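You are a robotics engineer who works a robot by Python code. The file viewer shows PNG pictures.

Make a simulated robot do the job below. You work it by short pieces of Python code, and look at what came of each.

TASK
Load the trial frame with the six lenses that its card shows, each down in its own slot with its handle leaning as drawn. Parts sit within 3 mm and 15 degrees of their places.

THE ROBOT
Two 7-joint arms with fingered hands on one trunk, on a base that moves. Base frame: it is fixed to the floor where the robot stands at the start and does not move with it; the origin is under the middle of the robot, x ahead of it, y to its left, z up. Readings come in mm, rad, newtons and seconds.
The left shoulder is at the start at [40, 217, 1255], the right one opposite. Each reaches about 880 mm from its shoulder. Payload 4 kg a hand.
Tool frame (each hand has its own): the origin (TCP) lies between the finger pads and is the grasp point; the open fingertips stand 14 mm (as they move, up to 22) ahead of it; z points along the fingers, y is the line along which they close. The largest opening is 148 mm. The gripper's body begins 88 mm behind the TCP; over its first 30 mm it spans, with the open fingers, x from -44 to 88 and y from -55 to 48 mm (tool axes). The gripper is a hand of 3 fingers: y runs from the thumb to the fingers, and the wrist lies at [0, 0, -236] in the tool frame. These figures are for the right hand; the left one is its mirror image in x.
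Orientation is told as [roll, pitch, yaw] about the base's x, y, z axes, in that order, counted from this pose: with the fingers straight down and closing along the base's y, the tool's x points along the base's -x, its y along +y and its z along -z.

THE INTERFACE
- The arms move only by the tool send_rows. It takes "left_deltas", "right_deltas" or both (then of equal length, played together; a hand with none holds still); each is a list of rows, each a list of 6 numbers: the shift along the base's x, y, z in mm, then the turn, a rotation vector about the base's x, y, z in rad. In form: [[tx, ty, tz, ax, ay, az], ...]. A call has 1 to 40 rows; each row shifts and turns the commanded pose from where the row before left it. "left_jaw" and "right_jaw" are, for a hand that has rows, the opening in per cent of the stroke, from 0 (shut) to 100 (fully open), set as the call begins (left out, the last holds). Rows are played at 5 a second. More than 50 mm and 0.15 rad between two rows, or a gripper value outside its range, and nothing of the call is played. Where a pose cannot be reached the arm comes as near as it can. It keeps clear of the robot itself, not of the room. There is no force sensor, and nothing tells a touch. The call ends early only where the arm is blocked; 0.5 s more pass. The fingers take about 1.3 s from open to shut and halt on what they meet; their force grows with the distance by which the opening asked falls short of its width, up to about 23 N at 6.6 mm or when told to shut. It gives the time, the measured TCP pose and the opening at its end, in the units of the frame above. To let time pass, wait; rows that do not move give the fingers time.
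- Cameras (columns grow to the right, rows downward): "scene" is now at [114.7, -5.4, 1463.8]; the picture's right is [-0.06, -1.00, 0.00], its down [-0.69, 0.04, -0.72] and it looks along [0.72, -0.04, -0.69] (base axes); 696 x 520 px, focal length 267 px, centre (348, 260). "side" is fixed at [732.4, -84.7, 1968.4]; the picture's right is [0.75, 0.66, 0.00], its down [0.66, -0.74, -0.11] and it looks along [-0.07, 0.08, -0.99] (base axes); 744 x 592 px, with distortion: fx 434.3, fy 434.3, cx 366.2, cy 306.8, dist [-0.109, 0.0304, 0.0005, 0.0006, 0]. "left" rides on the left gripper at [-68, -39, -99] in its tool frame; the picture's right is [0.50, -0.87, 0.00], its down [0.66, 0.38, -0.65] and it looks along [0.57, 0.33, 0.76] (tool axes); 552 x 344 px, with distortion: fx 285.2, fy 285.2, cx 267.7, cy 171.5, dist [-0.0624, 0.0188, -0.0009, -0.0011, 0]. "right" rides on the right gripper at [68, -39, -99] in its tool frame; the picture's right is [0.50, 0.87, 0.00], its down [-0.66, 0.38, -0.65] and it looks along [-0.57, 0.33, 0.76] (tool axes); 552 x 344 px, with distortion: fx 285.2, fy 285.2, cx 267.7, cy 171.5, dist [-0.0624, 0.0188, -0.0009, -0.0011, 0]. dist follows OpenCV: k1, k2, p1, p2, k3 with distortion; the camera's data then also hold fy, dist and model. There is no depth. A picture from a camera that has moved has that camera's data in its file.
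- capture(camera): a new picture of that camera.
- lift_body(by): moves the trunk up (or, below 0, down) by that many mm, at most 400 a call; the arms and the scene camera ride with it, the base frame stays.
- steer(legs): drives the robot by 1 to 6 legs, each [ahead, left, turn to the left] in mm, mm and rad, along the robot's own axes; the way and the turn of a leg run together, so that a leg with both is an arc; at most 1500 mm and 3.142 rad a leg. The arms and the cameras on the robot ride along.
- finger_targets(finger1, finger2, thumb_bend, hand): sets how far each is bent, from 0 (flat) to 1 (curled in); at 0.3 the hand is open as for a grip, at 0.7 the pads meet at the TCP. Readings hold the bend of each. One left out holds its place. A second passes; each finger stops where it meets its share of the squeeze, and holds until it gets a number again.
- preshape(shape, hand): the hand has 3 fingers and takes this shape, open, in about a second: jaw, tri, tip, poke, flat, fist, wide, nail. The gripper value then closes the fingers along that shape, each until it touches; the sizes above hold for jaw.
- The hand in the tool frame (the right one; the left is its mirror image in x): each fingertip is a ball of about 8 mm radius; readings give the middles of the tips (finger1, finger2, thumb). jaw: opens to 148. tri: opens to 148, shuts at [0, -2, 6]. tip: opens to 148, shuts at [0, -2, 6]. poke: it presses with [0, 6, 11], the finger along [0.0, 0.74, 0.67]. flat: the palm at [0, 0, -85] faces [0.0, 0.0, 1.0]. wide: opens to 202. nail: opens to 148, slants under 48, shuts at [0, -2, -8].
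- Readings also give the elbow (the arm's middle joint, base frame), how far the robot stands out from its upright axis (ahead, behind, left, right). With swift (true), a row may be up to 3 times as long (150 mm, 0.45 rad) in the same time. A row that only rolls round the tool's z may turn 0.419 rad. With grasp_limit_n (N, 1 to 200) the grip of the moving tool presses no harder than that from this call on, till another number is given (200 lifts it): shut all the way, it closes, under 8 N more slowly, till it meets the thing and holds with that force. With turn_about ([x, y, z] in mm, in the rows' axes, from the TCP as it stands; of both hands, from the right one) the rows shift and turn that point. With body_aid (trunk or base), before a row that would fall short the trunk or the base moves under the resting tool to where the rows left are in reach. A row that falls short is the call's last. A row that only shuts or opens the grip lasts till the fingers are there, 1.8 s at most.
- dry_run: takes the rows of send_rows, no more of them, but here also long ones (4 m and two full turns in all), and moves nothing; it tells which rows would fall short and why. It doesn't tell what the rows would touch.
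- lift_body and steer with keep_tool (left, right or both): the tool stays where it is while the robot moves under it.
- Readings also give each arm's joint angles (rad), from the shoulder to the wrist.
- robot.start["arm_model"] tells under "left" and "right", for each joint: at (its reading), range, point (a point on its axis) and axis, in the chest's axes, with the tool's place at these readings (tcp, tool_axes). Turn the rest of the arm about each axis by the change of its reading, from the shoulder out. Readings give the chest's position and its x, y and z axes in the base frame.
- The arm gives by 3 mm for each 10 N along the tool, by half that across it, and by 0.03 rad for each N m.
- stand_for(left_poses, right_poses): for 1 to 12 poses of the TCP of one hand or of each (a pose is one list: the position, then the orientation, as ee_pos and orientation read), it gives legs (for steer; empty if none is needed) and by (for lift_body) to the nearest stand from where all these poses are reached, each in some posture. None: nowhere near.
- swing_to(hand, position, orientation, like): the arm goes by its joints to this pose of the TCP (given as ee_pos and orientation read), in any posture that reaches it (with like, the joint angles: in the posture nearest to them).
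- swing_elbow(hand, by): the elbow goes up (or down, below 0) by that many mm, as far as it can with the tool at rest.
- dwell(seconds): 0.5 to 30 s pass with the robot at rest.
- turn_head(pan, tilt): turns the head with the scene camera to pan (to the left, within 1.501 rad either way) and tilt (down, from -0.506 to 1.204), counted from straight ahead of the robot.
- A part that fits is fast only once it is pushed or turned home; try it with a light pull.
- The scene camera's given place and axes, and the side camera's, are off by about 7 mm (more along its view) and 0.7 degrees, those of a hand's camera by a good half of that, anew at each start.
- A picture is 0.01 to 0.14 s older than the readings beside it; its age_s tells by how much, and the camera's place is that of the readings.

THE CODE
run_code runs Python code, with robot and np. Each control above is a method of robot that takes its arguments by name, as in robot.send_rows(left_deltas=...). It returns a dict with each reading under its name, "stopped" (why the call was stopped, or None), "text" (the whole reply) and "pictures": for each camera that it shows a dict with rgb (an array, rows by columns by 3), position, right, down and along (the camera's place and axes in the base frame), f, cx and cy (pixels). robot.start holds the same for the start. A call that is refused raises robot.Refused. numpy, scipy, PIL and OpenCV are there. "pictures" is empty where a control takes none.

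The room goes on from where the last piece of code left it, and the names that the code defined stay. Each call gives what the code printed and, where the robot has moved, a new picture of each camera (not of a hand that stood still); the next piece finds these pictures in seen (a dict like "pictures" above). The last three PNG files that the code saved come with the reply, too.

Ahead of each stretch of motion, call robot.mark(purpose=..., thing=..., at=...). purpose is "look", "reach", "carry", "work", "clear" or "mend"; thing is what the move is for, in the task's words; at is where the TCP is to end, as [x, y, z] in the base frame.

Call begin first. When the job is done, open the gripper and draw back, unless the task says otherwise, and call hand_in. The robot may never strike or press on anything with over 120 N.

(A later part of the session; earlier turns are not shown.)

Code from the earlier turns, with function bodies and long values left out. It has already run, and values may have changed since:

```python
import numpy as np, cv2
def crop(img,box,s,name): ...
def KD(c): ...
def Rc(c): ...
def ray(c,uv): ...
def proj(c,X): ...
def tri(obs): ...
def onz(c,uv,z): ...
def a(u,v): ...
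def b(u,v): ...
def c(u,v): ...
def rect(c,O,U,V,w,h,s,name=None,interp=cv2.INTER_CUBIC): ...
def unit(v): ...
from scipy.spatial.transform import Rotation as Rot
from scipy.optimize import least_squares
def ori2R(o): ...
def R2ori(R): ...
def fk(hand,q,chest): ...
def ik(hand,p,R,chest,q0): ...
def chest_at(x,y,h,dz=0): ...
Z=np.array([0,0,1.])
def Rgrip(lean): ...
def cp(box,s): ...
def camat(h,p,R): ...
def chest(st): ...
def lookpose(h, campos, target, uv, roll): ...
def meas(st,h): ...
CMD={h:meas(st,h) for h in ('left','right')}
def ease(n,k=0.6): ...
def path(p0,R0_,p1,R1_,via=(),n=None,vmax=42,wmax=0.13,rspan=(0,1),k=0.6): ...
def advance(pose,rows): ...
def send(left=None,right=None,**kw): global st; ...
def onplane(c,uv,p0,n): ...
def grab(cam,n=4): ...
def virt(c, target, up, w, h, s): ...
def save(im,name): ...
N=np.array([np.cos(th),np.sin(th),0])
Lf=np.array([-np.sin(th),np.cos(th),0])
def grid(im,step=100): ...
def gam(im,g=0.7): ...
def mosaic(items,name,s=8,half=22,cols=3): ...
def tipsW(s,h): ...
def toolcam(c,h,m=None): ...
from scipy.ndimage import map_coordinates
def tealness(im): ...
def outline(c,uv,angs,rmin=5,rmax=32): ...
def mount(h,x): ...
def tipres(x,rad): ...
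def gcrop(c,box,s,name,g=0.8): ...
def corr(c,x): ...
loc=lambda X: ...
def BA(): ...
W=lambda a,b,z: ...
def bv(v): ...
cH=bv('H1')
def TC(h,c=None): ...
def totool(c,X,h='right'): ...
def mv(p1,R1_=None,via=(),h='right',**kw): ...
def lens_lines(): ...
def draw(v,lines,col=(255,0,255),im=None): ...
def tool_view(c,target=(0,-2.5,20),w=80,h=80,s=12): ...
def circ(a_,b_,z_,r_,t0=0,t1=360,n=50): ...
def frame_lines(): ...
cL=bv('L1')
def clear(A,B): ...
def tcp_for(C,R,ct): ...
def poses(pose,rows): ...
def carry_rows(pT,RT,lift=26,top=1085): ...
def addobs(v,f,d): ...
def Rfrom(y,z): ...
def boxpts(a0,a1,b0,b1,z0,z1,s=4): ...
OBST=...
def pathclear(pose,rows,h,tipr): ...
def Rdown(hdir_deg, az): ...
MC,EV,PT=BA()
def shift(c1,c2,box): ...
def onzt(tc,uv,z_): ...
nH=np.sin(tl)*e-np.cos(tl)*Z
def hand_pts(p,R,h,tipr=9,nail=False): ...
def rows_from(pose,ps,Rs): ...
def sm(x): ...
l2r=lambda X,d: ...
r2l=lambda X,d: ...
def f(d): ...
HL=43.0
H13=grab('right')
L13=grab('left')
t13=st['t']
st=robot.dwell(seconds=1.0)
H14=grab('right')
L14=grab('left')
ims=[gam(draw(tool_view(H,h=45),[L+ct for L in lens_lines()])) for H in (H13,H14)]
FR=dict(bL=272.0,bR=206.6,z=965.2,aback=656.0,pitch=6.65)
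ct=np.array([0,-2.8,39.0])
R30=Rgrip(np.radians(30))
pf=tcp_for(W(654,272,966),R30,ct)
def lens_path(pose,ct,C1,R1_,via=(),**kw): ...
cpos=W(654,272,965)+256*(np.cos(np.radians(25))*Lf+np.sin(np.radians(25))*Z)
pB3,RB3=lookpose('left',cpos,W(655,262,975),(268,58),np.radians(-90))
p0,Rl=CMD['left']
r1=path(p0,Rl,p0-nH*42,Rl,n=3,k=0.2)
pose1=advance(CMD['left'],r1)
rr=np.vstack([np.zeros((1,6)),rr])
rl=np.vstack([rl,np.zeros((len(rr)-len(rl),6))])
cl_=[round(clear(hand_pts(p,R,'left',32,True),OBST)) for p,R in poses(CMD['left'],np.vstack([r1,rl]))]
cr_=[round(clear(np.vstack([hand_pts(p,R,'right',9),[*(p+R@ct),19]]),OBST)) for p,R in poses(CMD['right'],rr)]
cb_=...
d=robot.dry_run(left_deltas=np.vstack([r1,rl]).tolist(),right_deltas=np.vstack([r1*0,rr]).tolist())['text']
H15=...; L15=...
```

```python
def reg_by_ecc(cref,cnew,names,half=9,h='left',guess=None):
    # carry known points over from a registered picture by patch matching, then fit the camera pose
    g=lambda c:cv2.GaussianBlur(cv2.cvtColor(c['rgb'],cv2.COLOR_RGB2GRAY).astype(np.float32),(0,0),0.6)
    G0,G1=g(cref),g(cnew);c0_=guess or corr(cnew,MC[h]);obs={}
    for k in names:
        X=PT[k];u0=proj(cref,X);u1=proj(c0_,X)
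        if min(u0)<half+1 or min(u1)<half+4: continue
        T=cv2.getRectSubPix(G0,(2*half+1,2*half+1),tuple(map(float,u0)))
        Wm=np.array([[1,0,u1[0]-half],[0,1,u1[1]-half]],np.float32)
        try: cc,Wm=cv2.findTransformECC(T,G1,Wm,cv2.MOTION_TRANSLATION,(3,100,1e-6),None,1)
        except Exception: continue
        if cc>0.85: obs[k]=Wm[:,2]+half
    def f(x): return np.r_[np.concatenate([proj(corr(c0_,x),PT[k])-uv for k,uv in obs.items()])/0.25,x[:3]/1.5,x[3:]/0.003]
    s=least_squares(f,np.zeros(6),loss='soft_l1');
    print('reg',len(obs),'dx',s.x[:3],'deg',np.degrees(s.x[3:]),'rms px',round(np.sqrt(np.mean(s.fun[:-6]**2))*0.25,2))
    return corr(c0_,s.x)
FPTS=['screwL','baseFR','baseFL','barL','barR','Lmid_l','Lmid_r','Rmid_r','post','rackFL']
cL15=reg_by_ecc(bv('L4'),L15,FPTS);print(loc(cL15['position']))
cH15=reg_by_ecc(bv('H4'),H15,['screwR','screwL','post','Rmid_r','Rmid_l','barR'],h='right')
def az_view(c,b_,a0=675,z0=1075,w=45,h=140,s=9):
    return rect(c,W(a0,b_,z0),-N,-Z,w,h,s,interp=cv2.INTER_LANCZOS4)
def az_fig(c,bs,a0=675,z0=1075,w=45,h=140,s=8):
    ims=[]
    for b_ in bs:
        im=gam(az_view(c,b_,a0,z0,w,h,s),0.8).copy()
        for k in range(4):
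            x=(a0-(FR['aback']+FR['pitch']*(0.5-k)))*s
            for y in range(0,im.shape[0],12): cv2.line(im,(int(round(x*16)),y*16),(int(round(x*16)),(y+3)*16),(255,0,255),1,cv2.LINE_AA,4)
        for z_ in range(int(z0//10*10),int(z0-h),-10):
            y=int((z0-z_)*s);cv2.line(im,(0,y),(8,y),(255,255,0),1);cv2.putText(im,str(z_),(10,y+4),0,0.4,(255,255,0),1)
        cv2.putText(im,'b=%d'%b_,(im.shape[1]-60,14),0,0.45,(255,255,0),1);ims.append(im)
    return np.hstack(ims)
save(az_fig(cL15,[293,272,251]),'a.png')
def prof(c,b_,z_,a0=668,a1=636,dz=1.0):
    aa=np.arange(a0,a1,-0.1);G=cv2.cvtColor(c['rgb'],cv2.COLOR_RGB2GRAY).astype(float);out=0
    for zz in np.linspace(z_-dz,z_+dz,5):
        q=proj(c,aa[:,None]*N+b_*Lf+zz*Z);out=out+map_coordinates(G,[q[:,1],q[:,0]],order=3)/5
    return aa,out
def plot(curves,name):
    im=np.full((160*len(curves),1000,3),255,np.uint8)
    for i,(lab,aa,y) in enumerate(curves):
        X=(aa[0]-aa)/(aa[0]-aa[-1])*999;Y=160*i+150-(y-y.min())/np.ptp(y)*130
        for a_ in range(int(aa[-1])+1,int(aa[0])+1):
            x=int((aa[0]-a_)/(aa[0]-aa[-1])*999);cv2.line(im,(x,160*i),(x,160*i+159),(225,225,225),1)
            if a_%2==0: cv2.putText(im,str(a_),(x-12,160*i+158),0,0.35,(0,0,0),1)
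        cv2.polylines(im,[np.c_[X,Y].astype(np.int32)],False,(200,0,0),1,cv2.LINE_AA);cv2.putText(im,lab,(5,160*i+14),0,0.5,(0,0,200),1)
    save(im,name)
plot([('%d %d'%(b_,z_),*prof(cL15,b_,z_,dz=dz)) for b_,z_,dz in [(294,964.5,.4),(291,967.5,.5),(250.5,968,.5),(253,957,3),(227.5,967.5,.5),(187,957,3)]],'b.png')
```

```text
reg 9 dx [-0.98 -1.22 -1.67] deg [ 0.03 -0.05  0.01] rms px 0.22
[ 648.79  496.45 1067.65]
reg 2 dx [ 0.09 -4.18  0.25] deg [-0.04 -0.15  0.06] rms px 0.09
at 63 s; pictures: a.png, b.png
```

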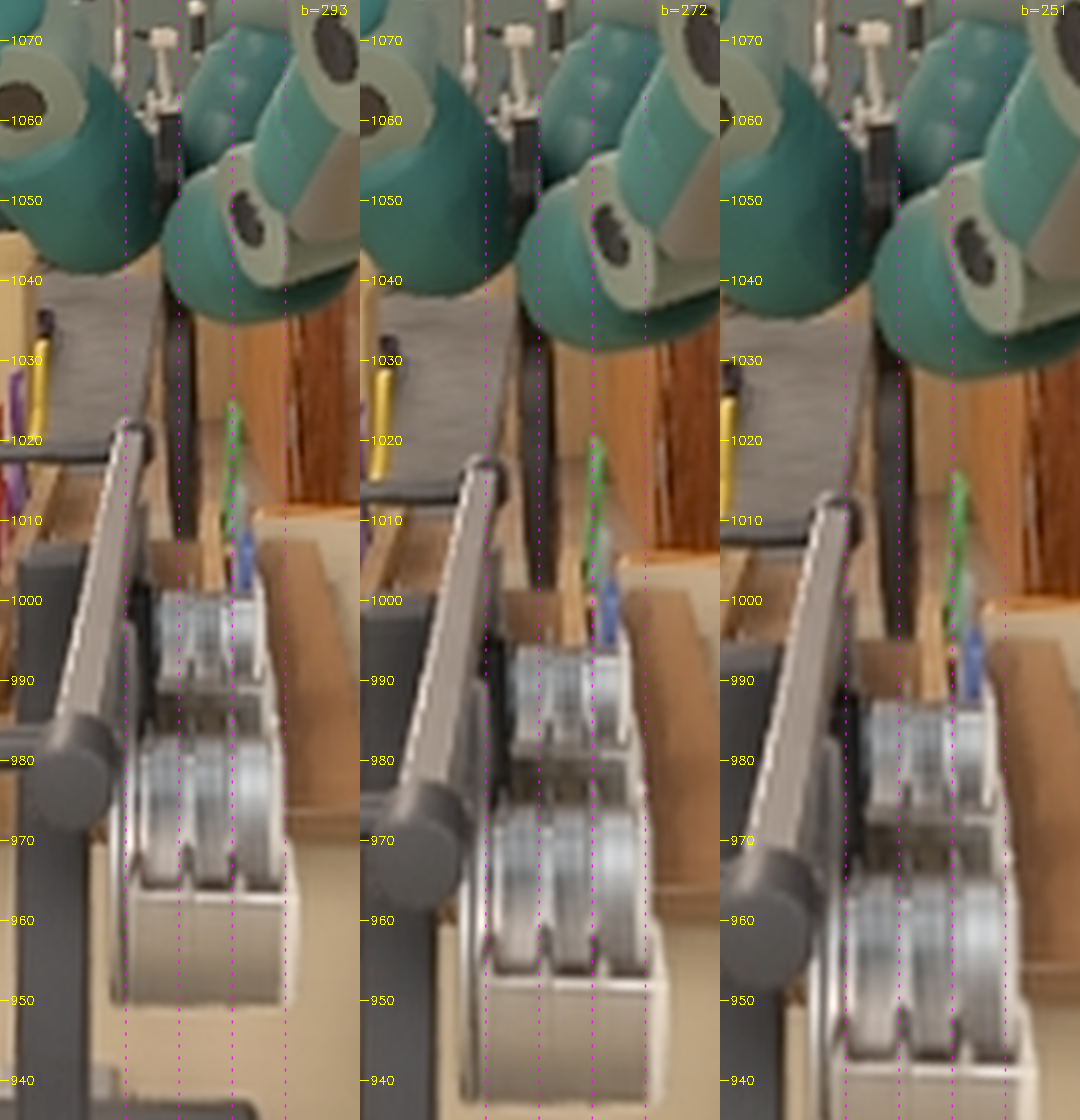

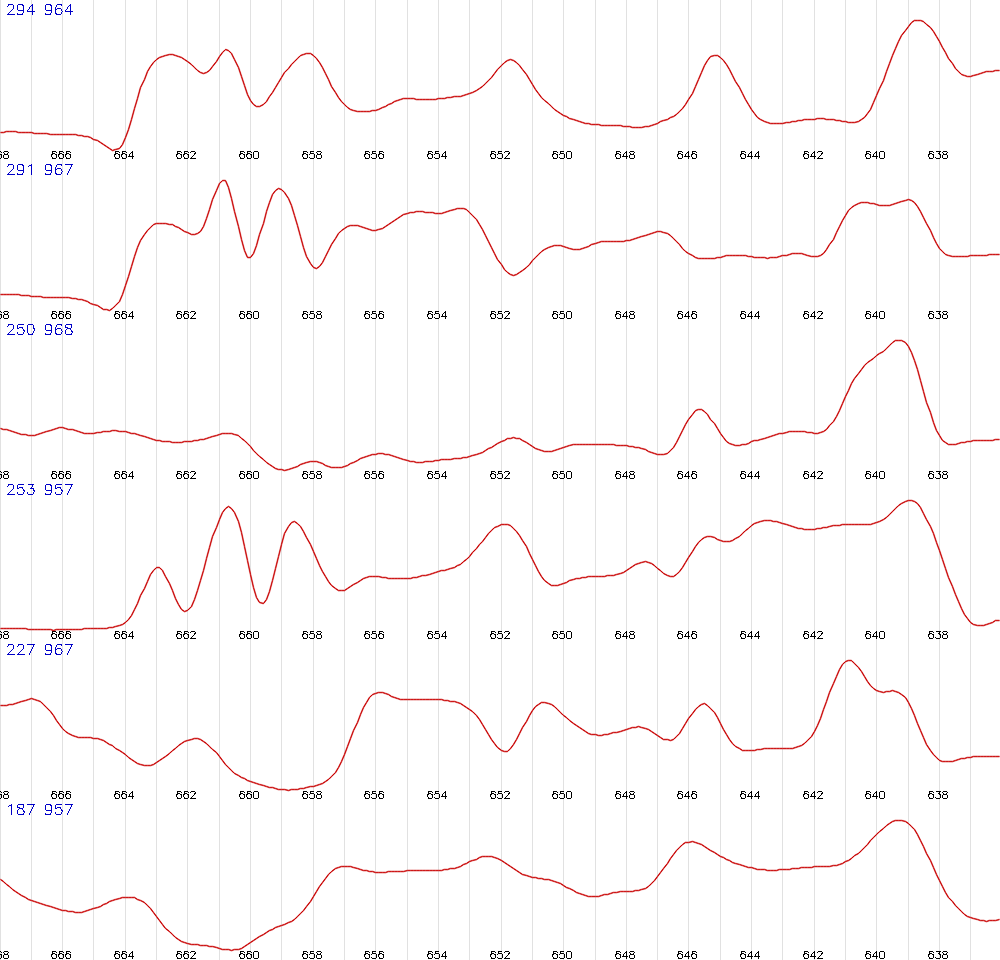

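```python
FR.update(aback=655.1,pitch=6.5)
HT=3.3
def ring_pts(n=120):
    t=np.linspace(0,2*np.pi,n,endpoint=False);return np.vstack([np.c_[19*np.sin(t),np.full(n,y),-19*np.cos(t)] for y in(-HT/2,HT/2)])
def handle_pts():
    o=[]
    for sx in(-1,1):
        o+=[[sx*7.5,-29]]+[[sx*(5.5+2*np.cos(u)),-(HL-2+2*np.sin(u))] for u in np.linspace(0,np.pi/2,4)]
    return np.array([[x,y,z] for x,z in o for y in(-HT/2,HT/2)])
def lens_lines():
    t=np.radians(np.linspace(16,344,60));L=[]
    for y in(-HT/2,HT/2):
        ring=np.c_[19*np.sin(t),np.full(60,y),-19*np.cos(t)]
        L.append(np.vstack([[[-7.5,y,-HL+1.3],[-6.2,y,-HL],[6.2,y,-HL],[7.5,y,-HL+1.3],[7.5,y,-29]],ring,[[-7.5,y,-29],[-7.5,y,-HL+1.3]]]))
    return L
from scipy.spatial import ConvexHull
def hull(c,X):
    q=proj(c,X);h=ConvexHull(q);return q[h.vertices],h.equations
def sdist(eq,P_): return (P_@eq[:,:2].T+eq[:,2]).max(1)
def samp(im,P_): return np.stack([map_coordinates(im[...,k].astype(float),[P_[...,1].ravel(),P_[...,0].ravel()],order=1,mode='nearest').reshape(P_.shape[:-1]) for k in range(3)],-1)
def colour_is(name,I):
    R_,G_,B_=I[...,0],I[...,1],I[...,2];s_=R_+G_+B_+1
    return {'black':(s_<260)&(G_-R_<8)&(R_-B_<30),'red':(R_>1.9*G_)&(R_>50)&(G_<1.35*B_+8),'yellow':(B_<0.45*G_)&(G_>0.68*R_)&(R_>70),'blue':(B_>1.35*G_)&(B_>1.4*R_),
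      'green':(G_>1.25*R_)&(G_>1.35*B_),'white':(s_>380)&(B_>0.8*R_)&(G_-R_<12)}[name]
def edges(c,X,Xo,name,rng):
    V,eq=hull(c,X);_,eqo=hull(c,Xo);V2=np.vstack([V,V[:1]]);L=np.r_[0,np.cumsum(np.linalg.norm(np.diff(V2,axis=0),axis=1))]
    ss=np.arange(0,L[-1],1.5);P_=np.c_[np.interp(ss,L,V2[:,0]),np.interp(ss,L,V2[:,1])]
    nr=eq[np.argmax(P_@eq[:,:2].T+eq[:,2],1),:2];keep=sdist(eqo,P_)>1.5
    rs=np.arange(-rng-2,rng+2.01,0.1);out=[]
    for p,n_ in zip(P_[keep],nr[keep]):
        I=samp(c['rgb'],p+rs[:,None]*n_);g_=np.r_[np.zeros(5),np.linalg.norm(I[10:]-I[:-10],axis=1),np.zeros(5)];ok=colour_is(name,I)
        best=None
        for i in range(20,len(rs)-20):
            if g_[i]>=g_[i-1] and g_[i]>g_[i+1] and g_[i]>14 and ok[i-13] and not ok[i+15]:
                w=g_[i-7:i+8]**2;off=(rs[i-7:i+8]*w).sum()/w.sum();sc=g_[i]/(1+0.15*off**2)
                Io=I[i+19]
                if name!='green' and Io[1]>1.25*Io[0]+5: continue
                if name=='green' and Io[2]>1.25*Io[0]+5: continue
                if best is None or sc>best[0]: best=(sc,off)
        if best: out.append(p+best[1]*n_)
    return np.array(out).reshape(-1,2)
def neck_pts(): return np.array([[x,y,z] for x,z in((-7.5,-33),(7.5,-33),(-6,-17),(6,-17)) for y in(-HT/2,HT/2)])
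def fit_lens(views,C0,R0_,name,extra=(),rngs=(3,2,1.2),sig=(3,0.08)):
    x=np.zeros(6);RP_,HP_,NP_=ring_pts(),handle_pts(),neck_pts()
    T=lambda x,X:C0+x[:3]+X@(R0_@Rot.from_rotvec(x[3:]).as_matrix()).T
    for rng in rngs:
        E=[(c_,Xm,edges(c_,T(x,Xm),T(x,NP_),name,rng)) for c_ in views for Xm in(RP_,HP_)]
        def f(x):
            res=[sdist(hull(c_,T(x,Xm))[1],e)/0.5 for c_,Xm,e in E if len(e)]+[x[:3]/sig[0],x[3:]/sig[1]]
            for g_ in extra: res.append(g_(lambda X:T(x,np.array(X,float))))
            return np.concatenate(res)
        s=least_squares(f,x,loss='soft_l1',x_scale=[1,1,1,.03,.03,.03]);x=s.x
    C=C0+x[:3];R=R0_@Rot.from_rotvec(x[3:]).as_matrix()
    print('edges',[len(e) for _,_,e in E],'rms',round(np.sqrt(np.mean(s.fun**2))*.5,2))
    return C,R,E
def describe(C,R):
    h_=-R[:,2];n_=-R[:,1]
    print('lens centre',loc(C),'lean(left+)',round(np.degrees(np.arctan2(h_@Lf,h_[2])),1),'normal.b deg',round(np.degrees(n_@Lf),2),'normal.z deg',round(np.degrees(n_[2]),2))
def show_fit(views,C,R,E,name,w=75,h=75,s=8):
    ims=[]
    for c_ in views:
        up=Z if abs(unit(C-c_['position'])[2])<0.6 else N
        v=virt(c_,C-R[:,2]*10,up,w,h,s);im=draw(v,[C+L@R.T for L in lens_lines()],im=gam(v['rgb']))
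        for cc,_,e in E:
            if cc is c_ and len(e):
                for q in proj(v,c_['position']+100*ray(c_,e)): cv2.circle(im,(int(round(q[0])),int(round(q[1]))),2,(0,255,0),-1)
        ims.append(im)
    save(np.hstack(ims),name)
# register the right camera with hand-picked frame points
v=tool_view(H15,target=(0,-2.5,50),w=100,h=80,s=10);tc=TC('right',H15)
def back2(v,c_,uv): return proj(c_,c_['position']+100*ray(v,np.array(uv,float)))
def pnp(c0_,obs,sg=(2.5,0.004)):
    def f(x): return np.r_[np.concatenate([proj(corr(c0_,x),X)-uv for X,uv in obs])/0.4,x[:3]/sg[0],x[3:]/sg[1]]
    s=least_squares(f,np.zeros(6),loss='soft_l1');print('pnp dx',s.x[:3],np.degrees(s.x[3:]),(s.fun[:-6]*.4).round(1));return corr(c0_,s.x)
cH15=pnp(corr(H15,MC['right']),[(PT[k],back2(v,tc,uv)) for k,uv in dict(screwL=(231,104),screwR=(898,103),post=(704,185),Rmid_l=(748,360),Lmid_r=(575,357)).items()])
def tool_from_cam(c_,h='right'):
    tc=TC(h);R=Rc(c_).T@Rc(tc);return c_['position']-R@tc['position'],R
pt_,Rt_=tool_from_cam(cH15);print('true TCP - cmd',loc(pt_-CMD['right'][0]))
C,RL,E=fit_lens([cL15,cH15],pt_+Rt_@np.array([-3,-2,39.]),Rt_@Rot.from_rotvec([-0.03,-0.08,0]).as_matrix(),'black')
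describe(C,RL);print('in tool',Rt_.T@(C-pt_),np.degrees(Rot.from_matrix(Rt_.T@RL).as_rotvec()))
show_fit([cL15,cH15],C,RL,E,'a.png')
```

```text
pnp dx [ 0.72 -2.49 -0.19] [-0.19 -0.04 -0.05] [ 0.2 -0.4 -0.1 -0.1 -0.1 -1.3 -0.3  0.4  1.   1.2]
true TCP - cmd [ 1.84 -2.07  2.07]
edges [44, 4, 51, 5] rms 0.33
lens centre [ 652.57  273.02 1020.19] lean(left+) 28.6 normal.b deg -0.93 normal.z deg -2.31
in tool [-4.06 -1.29 39.97] [-2.81 -1.31 -0.43]
at 63 s; pictures: a.png
```

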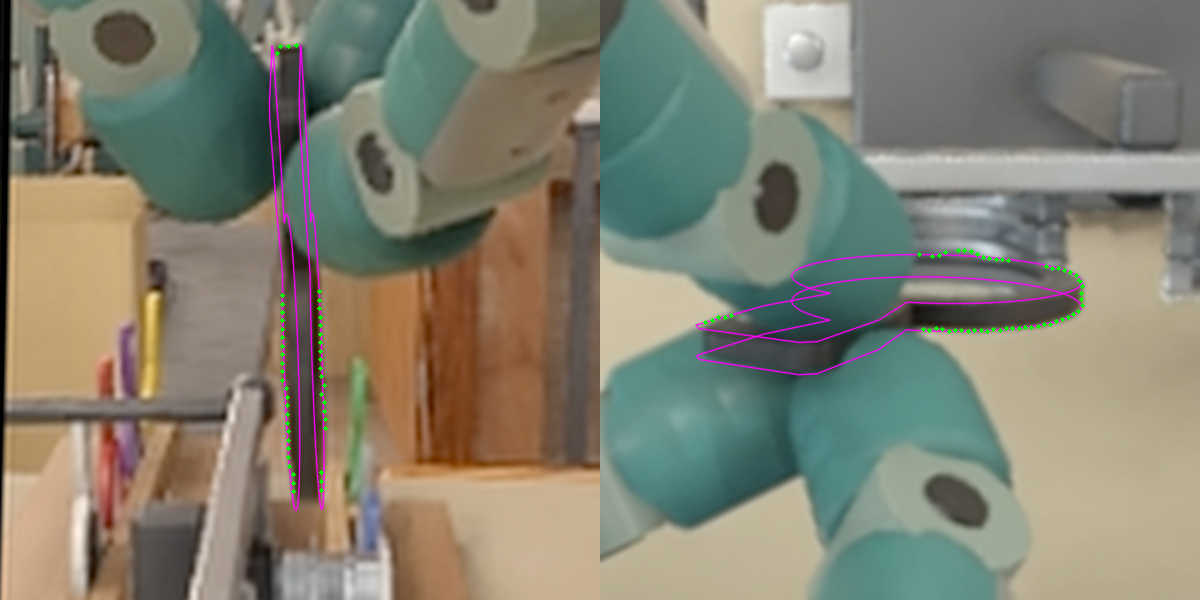

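```python
def Rlens(lean): return Rgrip(np.radians(lean))
def lens_to(C,RL,C1,R1_,via=(),**kw):
    # move the hand so that the lens (now at C,RL) goes to C1,R1_
    pk={k:kw.pop(k) for k in list(kw) if k in('n','vmax','wmax','rspan','k')}
    p,R=CMD['right'];c_t=R.T@(C-TRUE_P);Cc=p+R@c_t;dR=R1_@RL.T
    rows=lens_path((p,R),c_t,Cc+C1-C,dR@R,via=[Cc+q-C for q in via],**pk)
    return rows
TRUE_P=pt_
RL2=Rot.from_rotvec(N*np.radians(2.3)).as_matrix()@RL;describe(C,RL2)
C1=W(655.1,272,985)
rows=lens_to(C,RL2,C1,Rlens(31),via=[W(655,272,1012)],vmax=9,rspan=(0,0.6))
pe,Re=advance(CMD['right'],rows);print(len(rows),clear(hand_pts(pe-[0,0,12],Re,'right',14),hand_pts(*CMD['left'],'left',11,True)))
robot.mark(purpose="carry",thing="the black +2.00 lens to the left ring's back slot",at=pe.round().tolist())
send(right=rows)
LREF=cL15
def look(name,Cg,Rg,fn='a.png'):
    global Lc,Hc,cL,cH,C,RL,TRUE_P,Rt_
    Lc=grab('left');Hc=grab('right')
    cL=reg_by_ecc(LREF,Lc,FPTS)
    cH=corr(Hc,MC['right']);TRUE_P,Rt_=tool_from_cam(cH)
    # let the right camera float by a shift: it only tells the lens's pose in the hand
    return
look('black',C1,Rlens(31))
save(az_fig(cL,[293,272,251],z0=1040,h=105),'a.png')
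v=tool_view(Hc,target=(0,-2.5,40),w=100,h=70,s=10);save(grid(gam(v['rgb'])),'b.png')
```

```text
lens centre [ 652.57  273.02 1020.19] lean(left+) 26.3 normal.b deg -0.83 normal.z deg -2.35
6 4.9850279842584015
right t 65.0 pos [ 679.   216.2 1021.6] err [-0.36 -0.66  3.57] rot err deg [-0.12 -0.16  0.17] gap 1.8 tips [[6.3, 4.3, 6.6], [-7.1, 4.7, 5.7], [0.3, -10.8, 5.9]] q [1.766, -0.171, -1.937, 1.485, -2.136, 2.267, 0.853]
reg 7 dx [-1.17 -1.27 -1.46] deg [ 0.01 -0.12  0.01] rms px 0.49
at 65 s; pictures: scene, right, side, a.png, b.png
```

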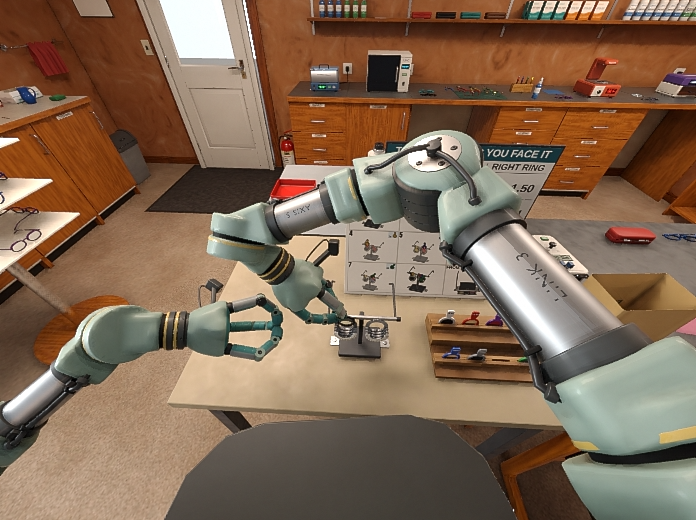

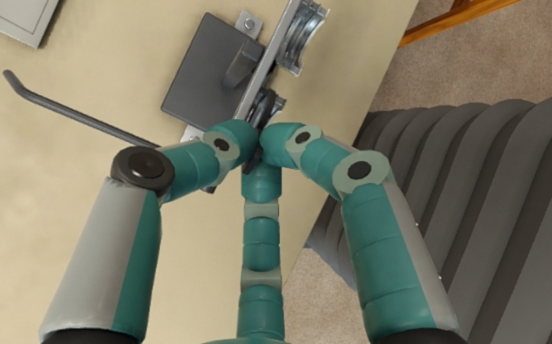

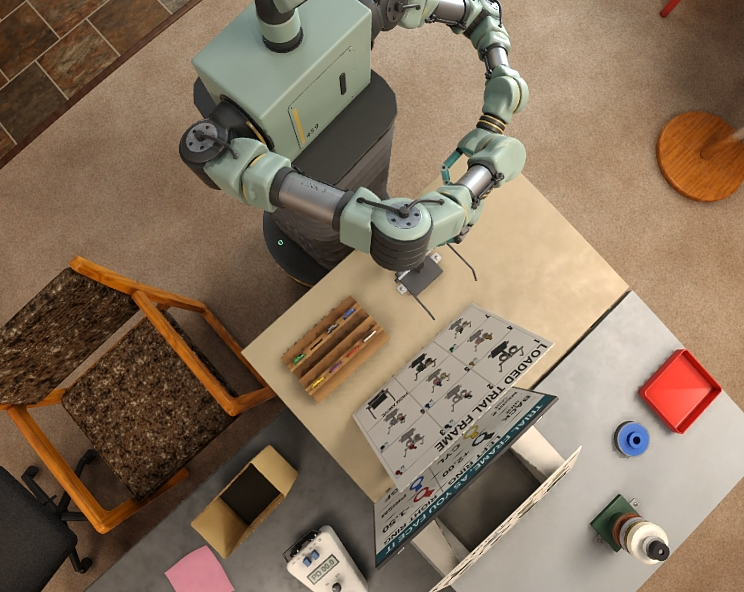

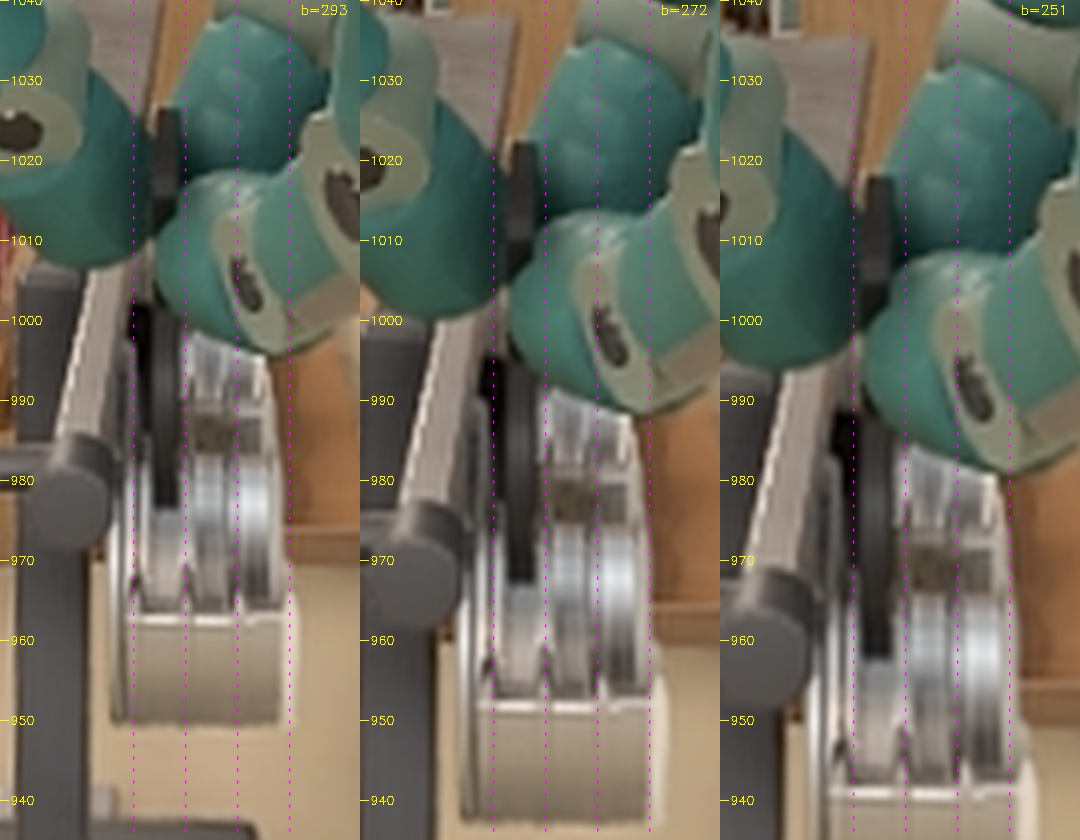

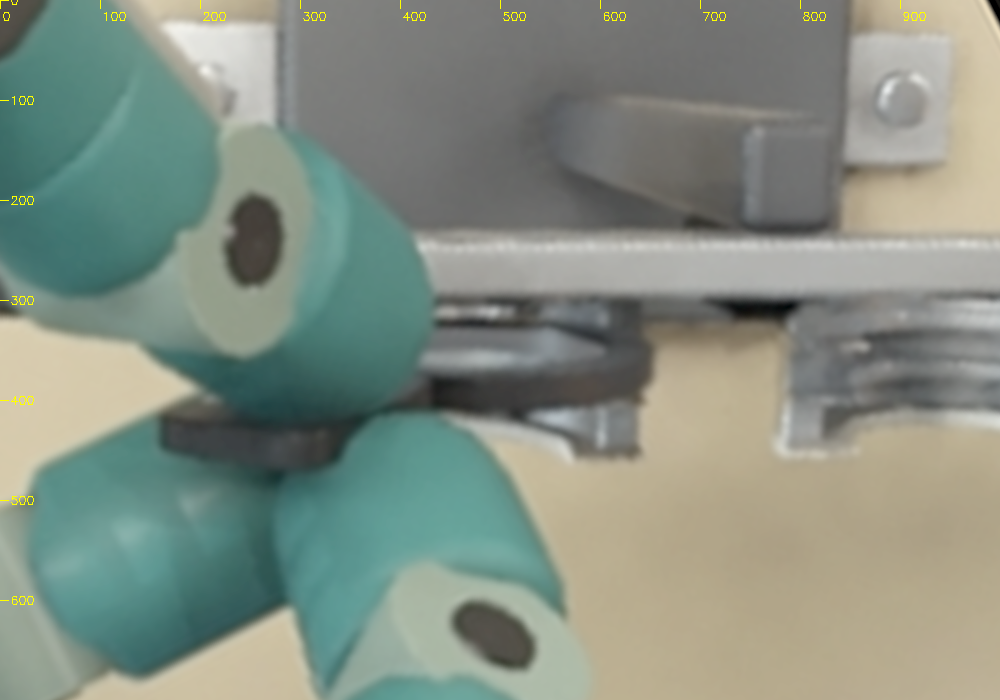

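```python
tc=TC('right',Hc)
cH=pnp(corr(Hc,MC['right']),[(PT[k],back2(v,tc,uv)) for k,uv in dict(screwR=(903,99),post=(783,175),Rmid_l=(805,372)).items()]+[(W(642.05,250.6,965.3),back2(v,tc,(622,427))),(W(642.3,228,965.3),back2(v,tc,(802,425)))])
TRUE_P,Rt_=tool_from_cam(cH);print('true TCP - cmd',loc(TRUE_P-CMD['right'][0]))
hend_obs=back2(v,tc,(232,445))
C,RL,E=fit_lens([cL,cH],W(655,272,988),Rlens(31),'black',extra=[lambda T:(proj(cH,T([0,0,-HL]))-hend_obs)/0.3])
describe(C,RL);print('in tool',Rt_.T@(C-TRUE_P),np.degrees(Rot.from_matrix(Rt_.T@RL).as_rotvec()))
show_fit([cL,cH],C,RL,E,'a.png')
```

```text
pnp dx [ 1.08 -2.27 -1.87] [ 0.1   0.03 -0.09] [ 0.1  0.   0.4 -1.7 -0.5  0.3  0.   1.1 -0.1 -0.2]
true TCP - cmd [ 1.57 -2.78  3.57]
edges [21, 1, 34, 7] rms 0.44
lens centre [654.75 271.53 987.5 ] lean(left+) 31.3 normal.b deg -0.58 normal.z deg -0.47
in tool [-3.69 -1.36 39.01] [-3.36 -3.35 -0.26]
at 65 s; pictures: a.png
```

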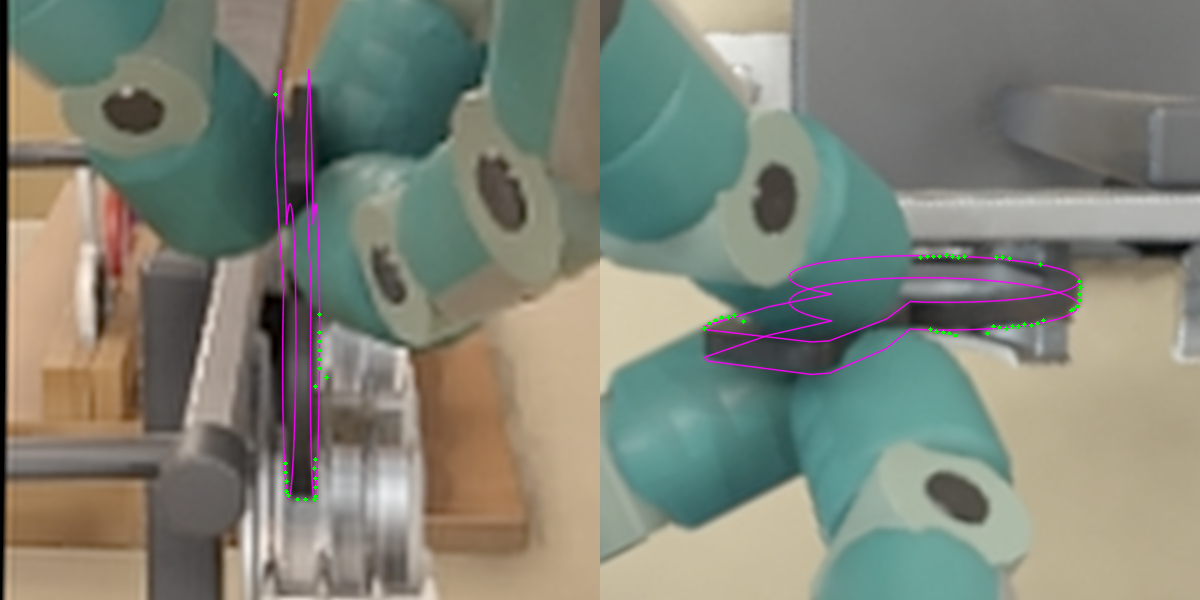

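```python
pe=CMD['right'][0]+W(0.3,0.5,-14.3)
robot.mark(purpose="carry",thing="the black +2.00 lens into the left ring's back slot",at=pe.round().tolist())
mv(pe,vmax=5)
look('black',None,None)
save(az_fig(cL,[293,272,251],z0=1030,h=95),'a.png')
v=tool_view(Hc,target=(0,-2.5,40),w=100,h=70,s=10);save(grid(gam(v['rgb'])),'b.png')
```

```text
right t 66.3 pos [ 679.3  216.8 1007.9] err [-0.41 -0.52  4.17] rot err deg [-0.21 -0.39  0.1 ] gap 2.0 tips [[6.3, 4.3, 6.6], [-7.1, 4.7, 5.7], [0.3, -10.8, 5.9]] q [1.74, -0.178, -1.95, 1.473, -2.149, 2.251, 0.869]
reg 4 dx [-0.51 -0.71 -0.86] deg [-0.08 -0.08 -0.02] rms px 0.11
at 66 s; pictures: scene, right, side, a.png, b.png
```

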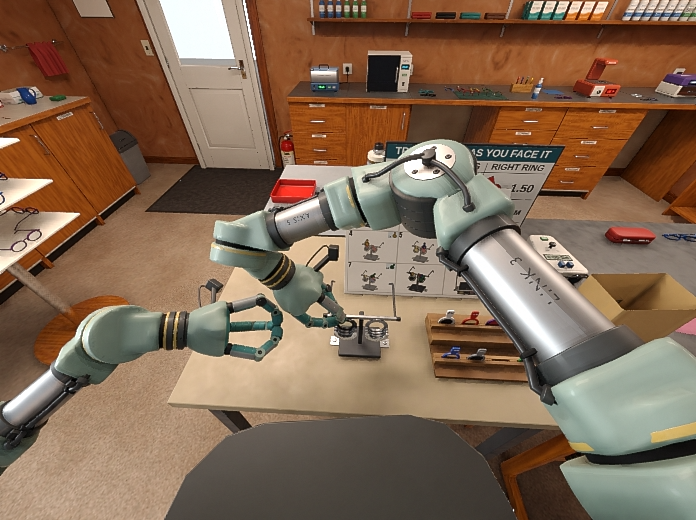

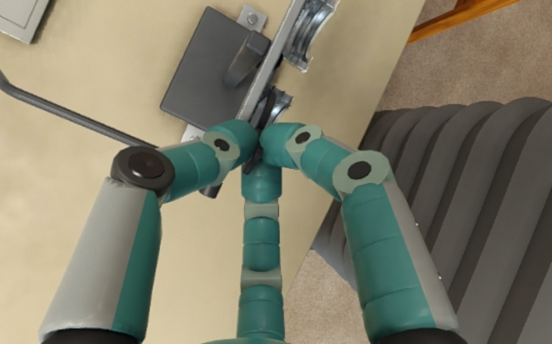

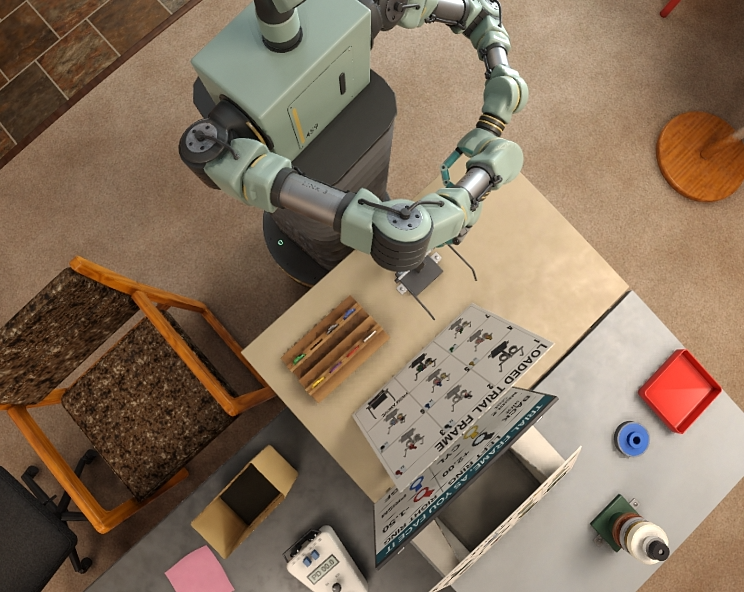

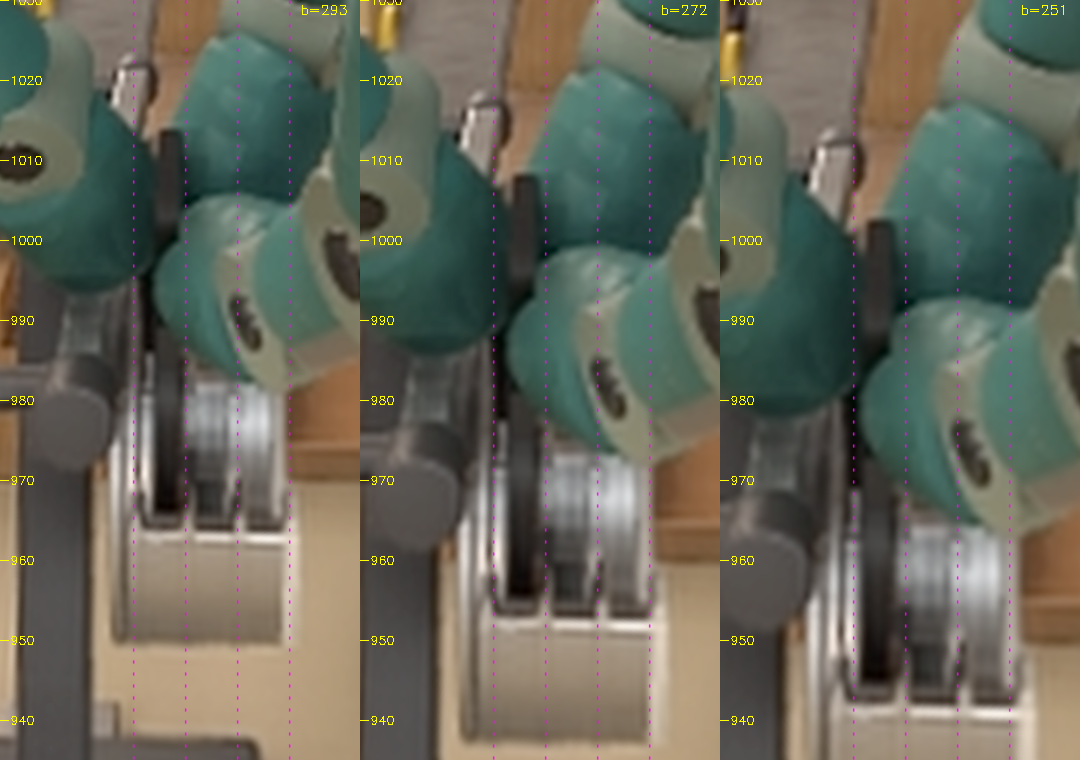

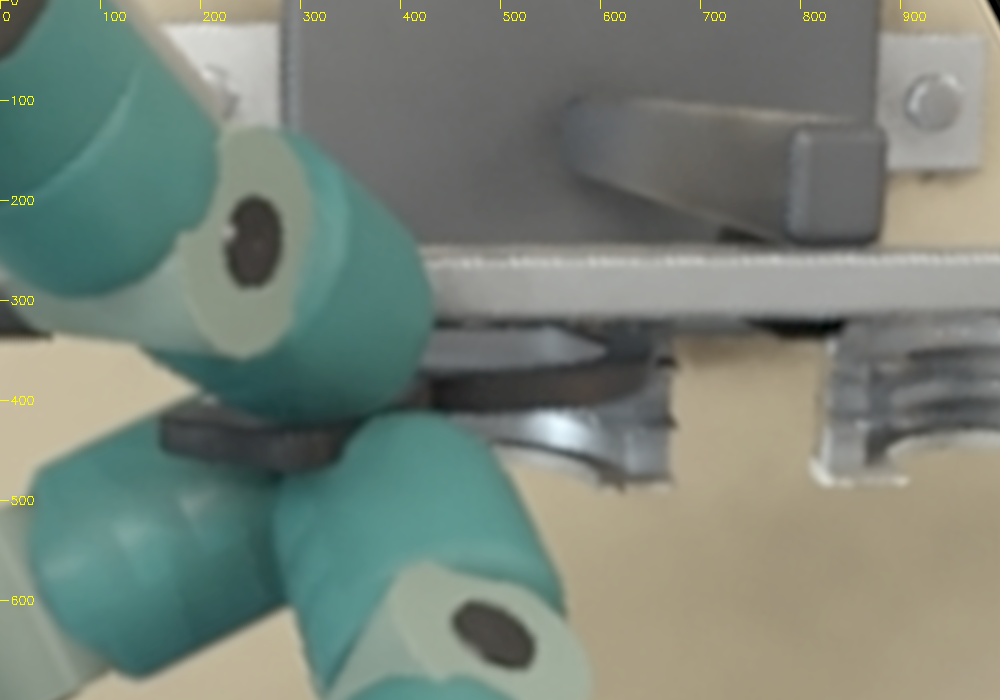

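```python
robot.mark(purpose="clear",thing="the black +2.00 lens",at=CMD['right'][0].round().tolist())
send(right=np.zeros((1,6)),right_jaw=9)
look('black',None,None)
save(az_fig(cL,[293,272,251],z0=1030,h=95),'a.png')
v=tool_view(Hc,target=(0,-2.5,40),w=100,h=70,s=10);save(grid(gam(v['rgb'])),'b.png')
```

```text
right t 67.8 pos [ 678.   217.9 1006.7] err [-1.71  0.58  2.97] rot err deg [-0.19 -0.2   0.14] gap 13.7 tips [[10.5, 7.3, 6.1], [-12.1, 7.1, 5.9], [-0.1, -14.0, 5.1]] q [1.737, -0.178, -1.95, 1.473, -2.147, 2.251, 0.869]
reg 4 dx [-1.05 -0.65 -1.1 ] deg [-0.1  -0.2  -0.02] rms px 0.38
at 68 s; pictures: scene, right, side, a.png, b.png
```

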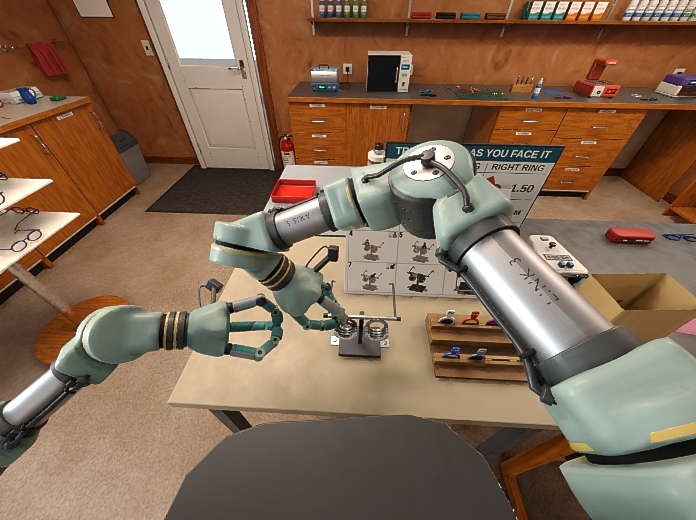

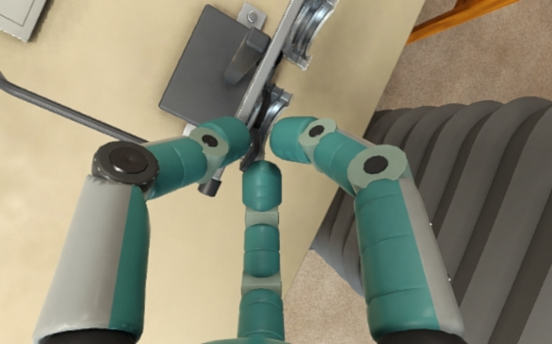

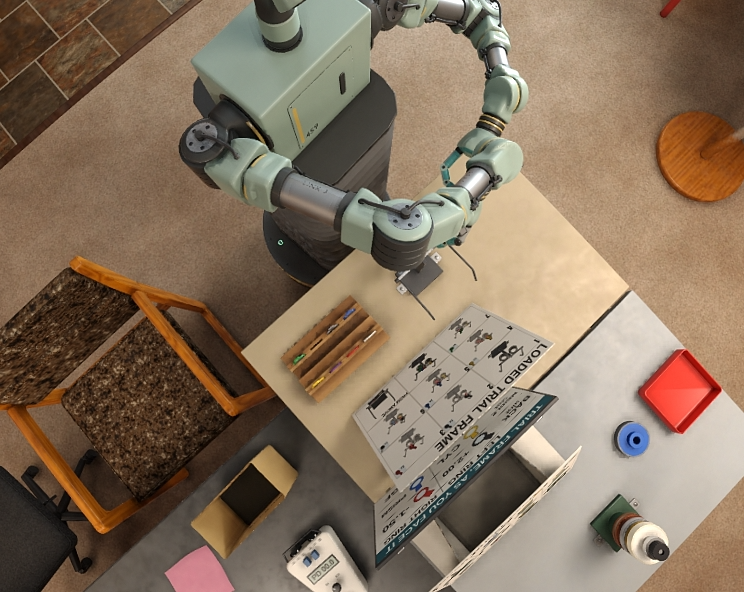

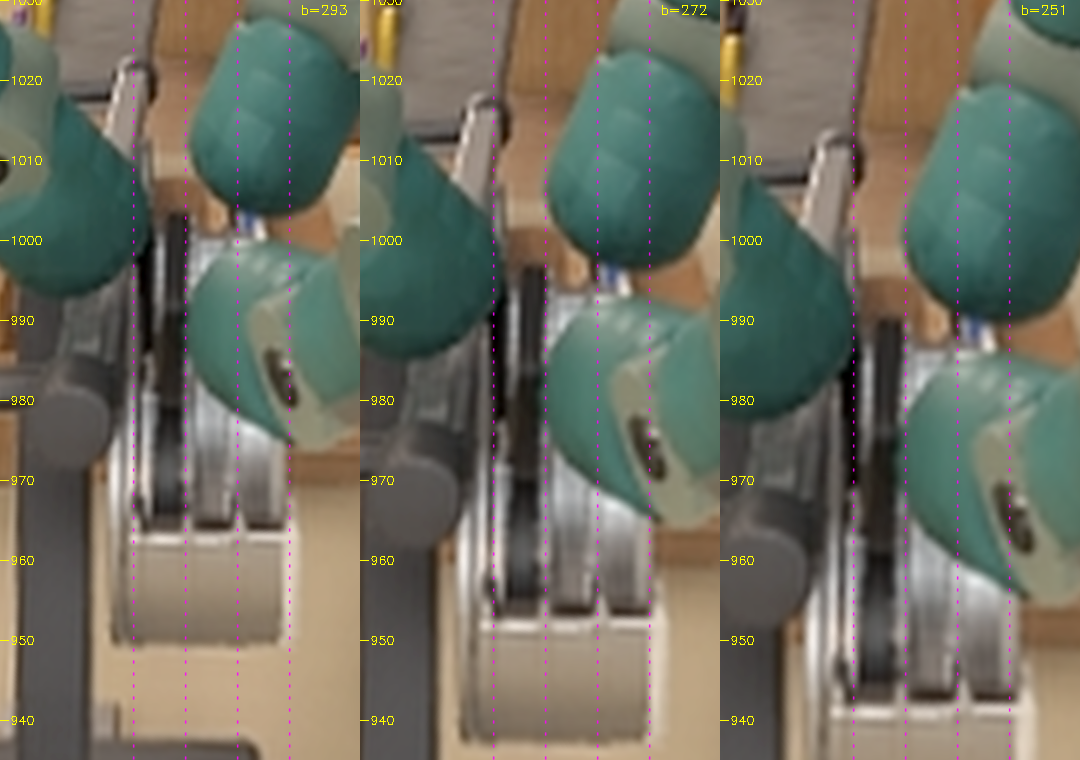

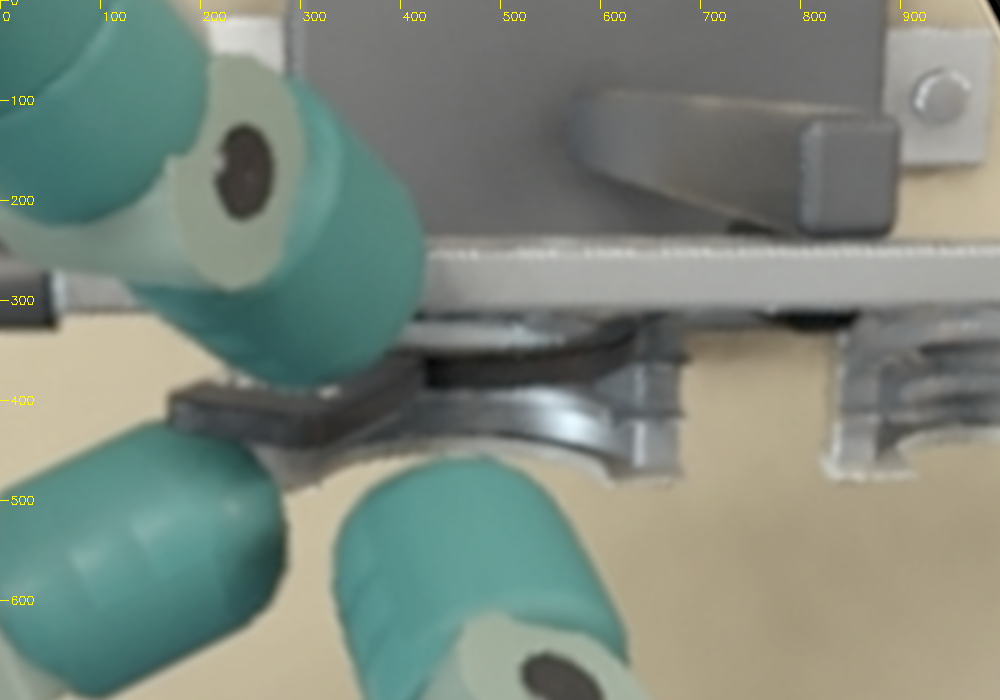

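```python
def reach_rows(pG,lift,top,RG=None):
    RG=Rgrip(0) if RG is None else RG
    p0,R0_=CMD['right']
    up=np.array([np.r_[lift*k,0,0,0] for k in(0.35,0.65)]);p1=p0+lift
    pa=pG+[0,0,22]
    mid=path(p1,R0_,pa,RG,via=[[*(p1+lift*1.0)[:2],top],[*(0.5*(p1+pa))[:2],top],[pa[0],pa[1],top-5],pa+[0,0,40]],rspan=(0.05,0.8),vmax=46,k=0.6)
    dn=np.zeros((3,6));dn[:,2]=[-10,-8,-4]
    return np.vstack([up,mid,dn])
def check_rows(rows,tipr,lens=None):
    P_=poses(CMD['right'],rows)
    f=lambda p,R: hand_pts(p,R,'right',tipr) if lens is None else np.vstack([hand_pts(p,R,'right',tipr),[*(p+R@lens),19]])
    print(len(rows),'room',[round(clear(f(p,R),OBST)) for p,R in P_]);print('left',min(round(clear(f(p,R),hand_pts(*CMD['left'],'left',11,True))) for p,R in P_))
    d=robot.dry_run(right_deltas=rows.tolist())['text'];print(d.split('\n')[0]);return 'every row is in reach' in d
HL=42.5
pG=W(712.5,-21.3,949.3)
rows=reach_rows(pG,W(0,6,24),1075)
ok=check_rows(rows,18.5)
if ok:
    robot.mark(purpose="reach",thing="the red -1.50 lens",at=pG.round().tolist())
    send(right=rows,right_jaw=14)
    Hc=grab('right');Lc=grab('left');Sc=grab('scene')
    ct=np.array([0,-2.8,38.0])
    v=tool_view(Hc);save(grid(gam(draw(v,[L+ct for L in lens_lines()]))),'a.png')
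    cL=reg_by_ecc(LREF,Lc,FPTS)
    vv=virt(cL,W(690,100,970),Z,110,110,8);save(grid(gam(vv['rgb'])),'b.png')
    cS=corr(Sc,MC['scene']);save(grid(gam(rect(cS,W(655,330,1025),-Lf,-Z,180,100,6))),'c.png')
```

```text
17 room [8, 20, 32, 41, 47, 52, 54, 56, 76, 79, 64, 44, 21, 7, 2, 2, 2]
left 7
every row is in reach
right t 72.7 pos [ 704.7 -104.1  951.2] err [-0.65 -1.18  1.9 ] rot err deg [-0.29 -0.02  0.01] gap 21.2 tips [[15.7, 8.9, 5.8], [-16.0, 8.5, 5.9], [0.2, -18.2, 5.7]] q [1.538, 1.025, -1.745, 1.934, -2.169, 1.665, 0.525]
reg 6 dx [-1.9  -1.03 -1.61] deg [ 0.06 -0.29  0.05] rms px 0.12
at 73 s; pictures: scene, right, side, a.png, b.png, c.png
```

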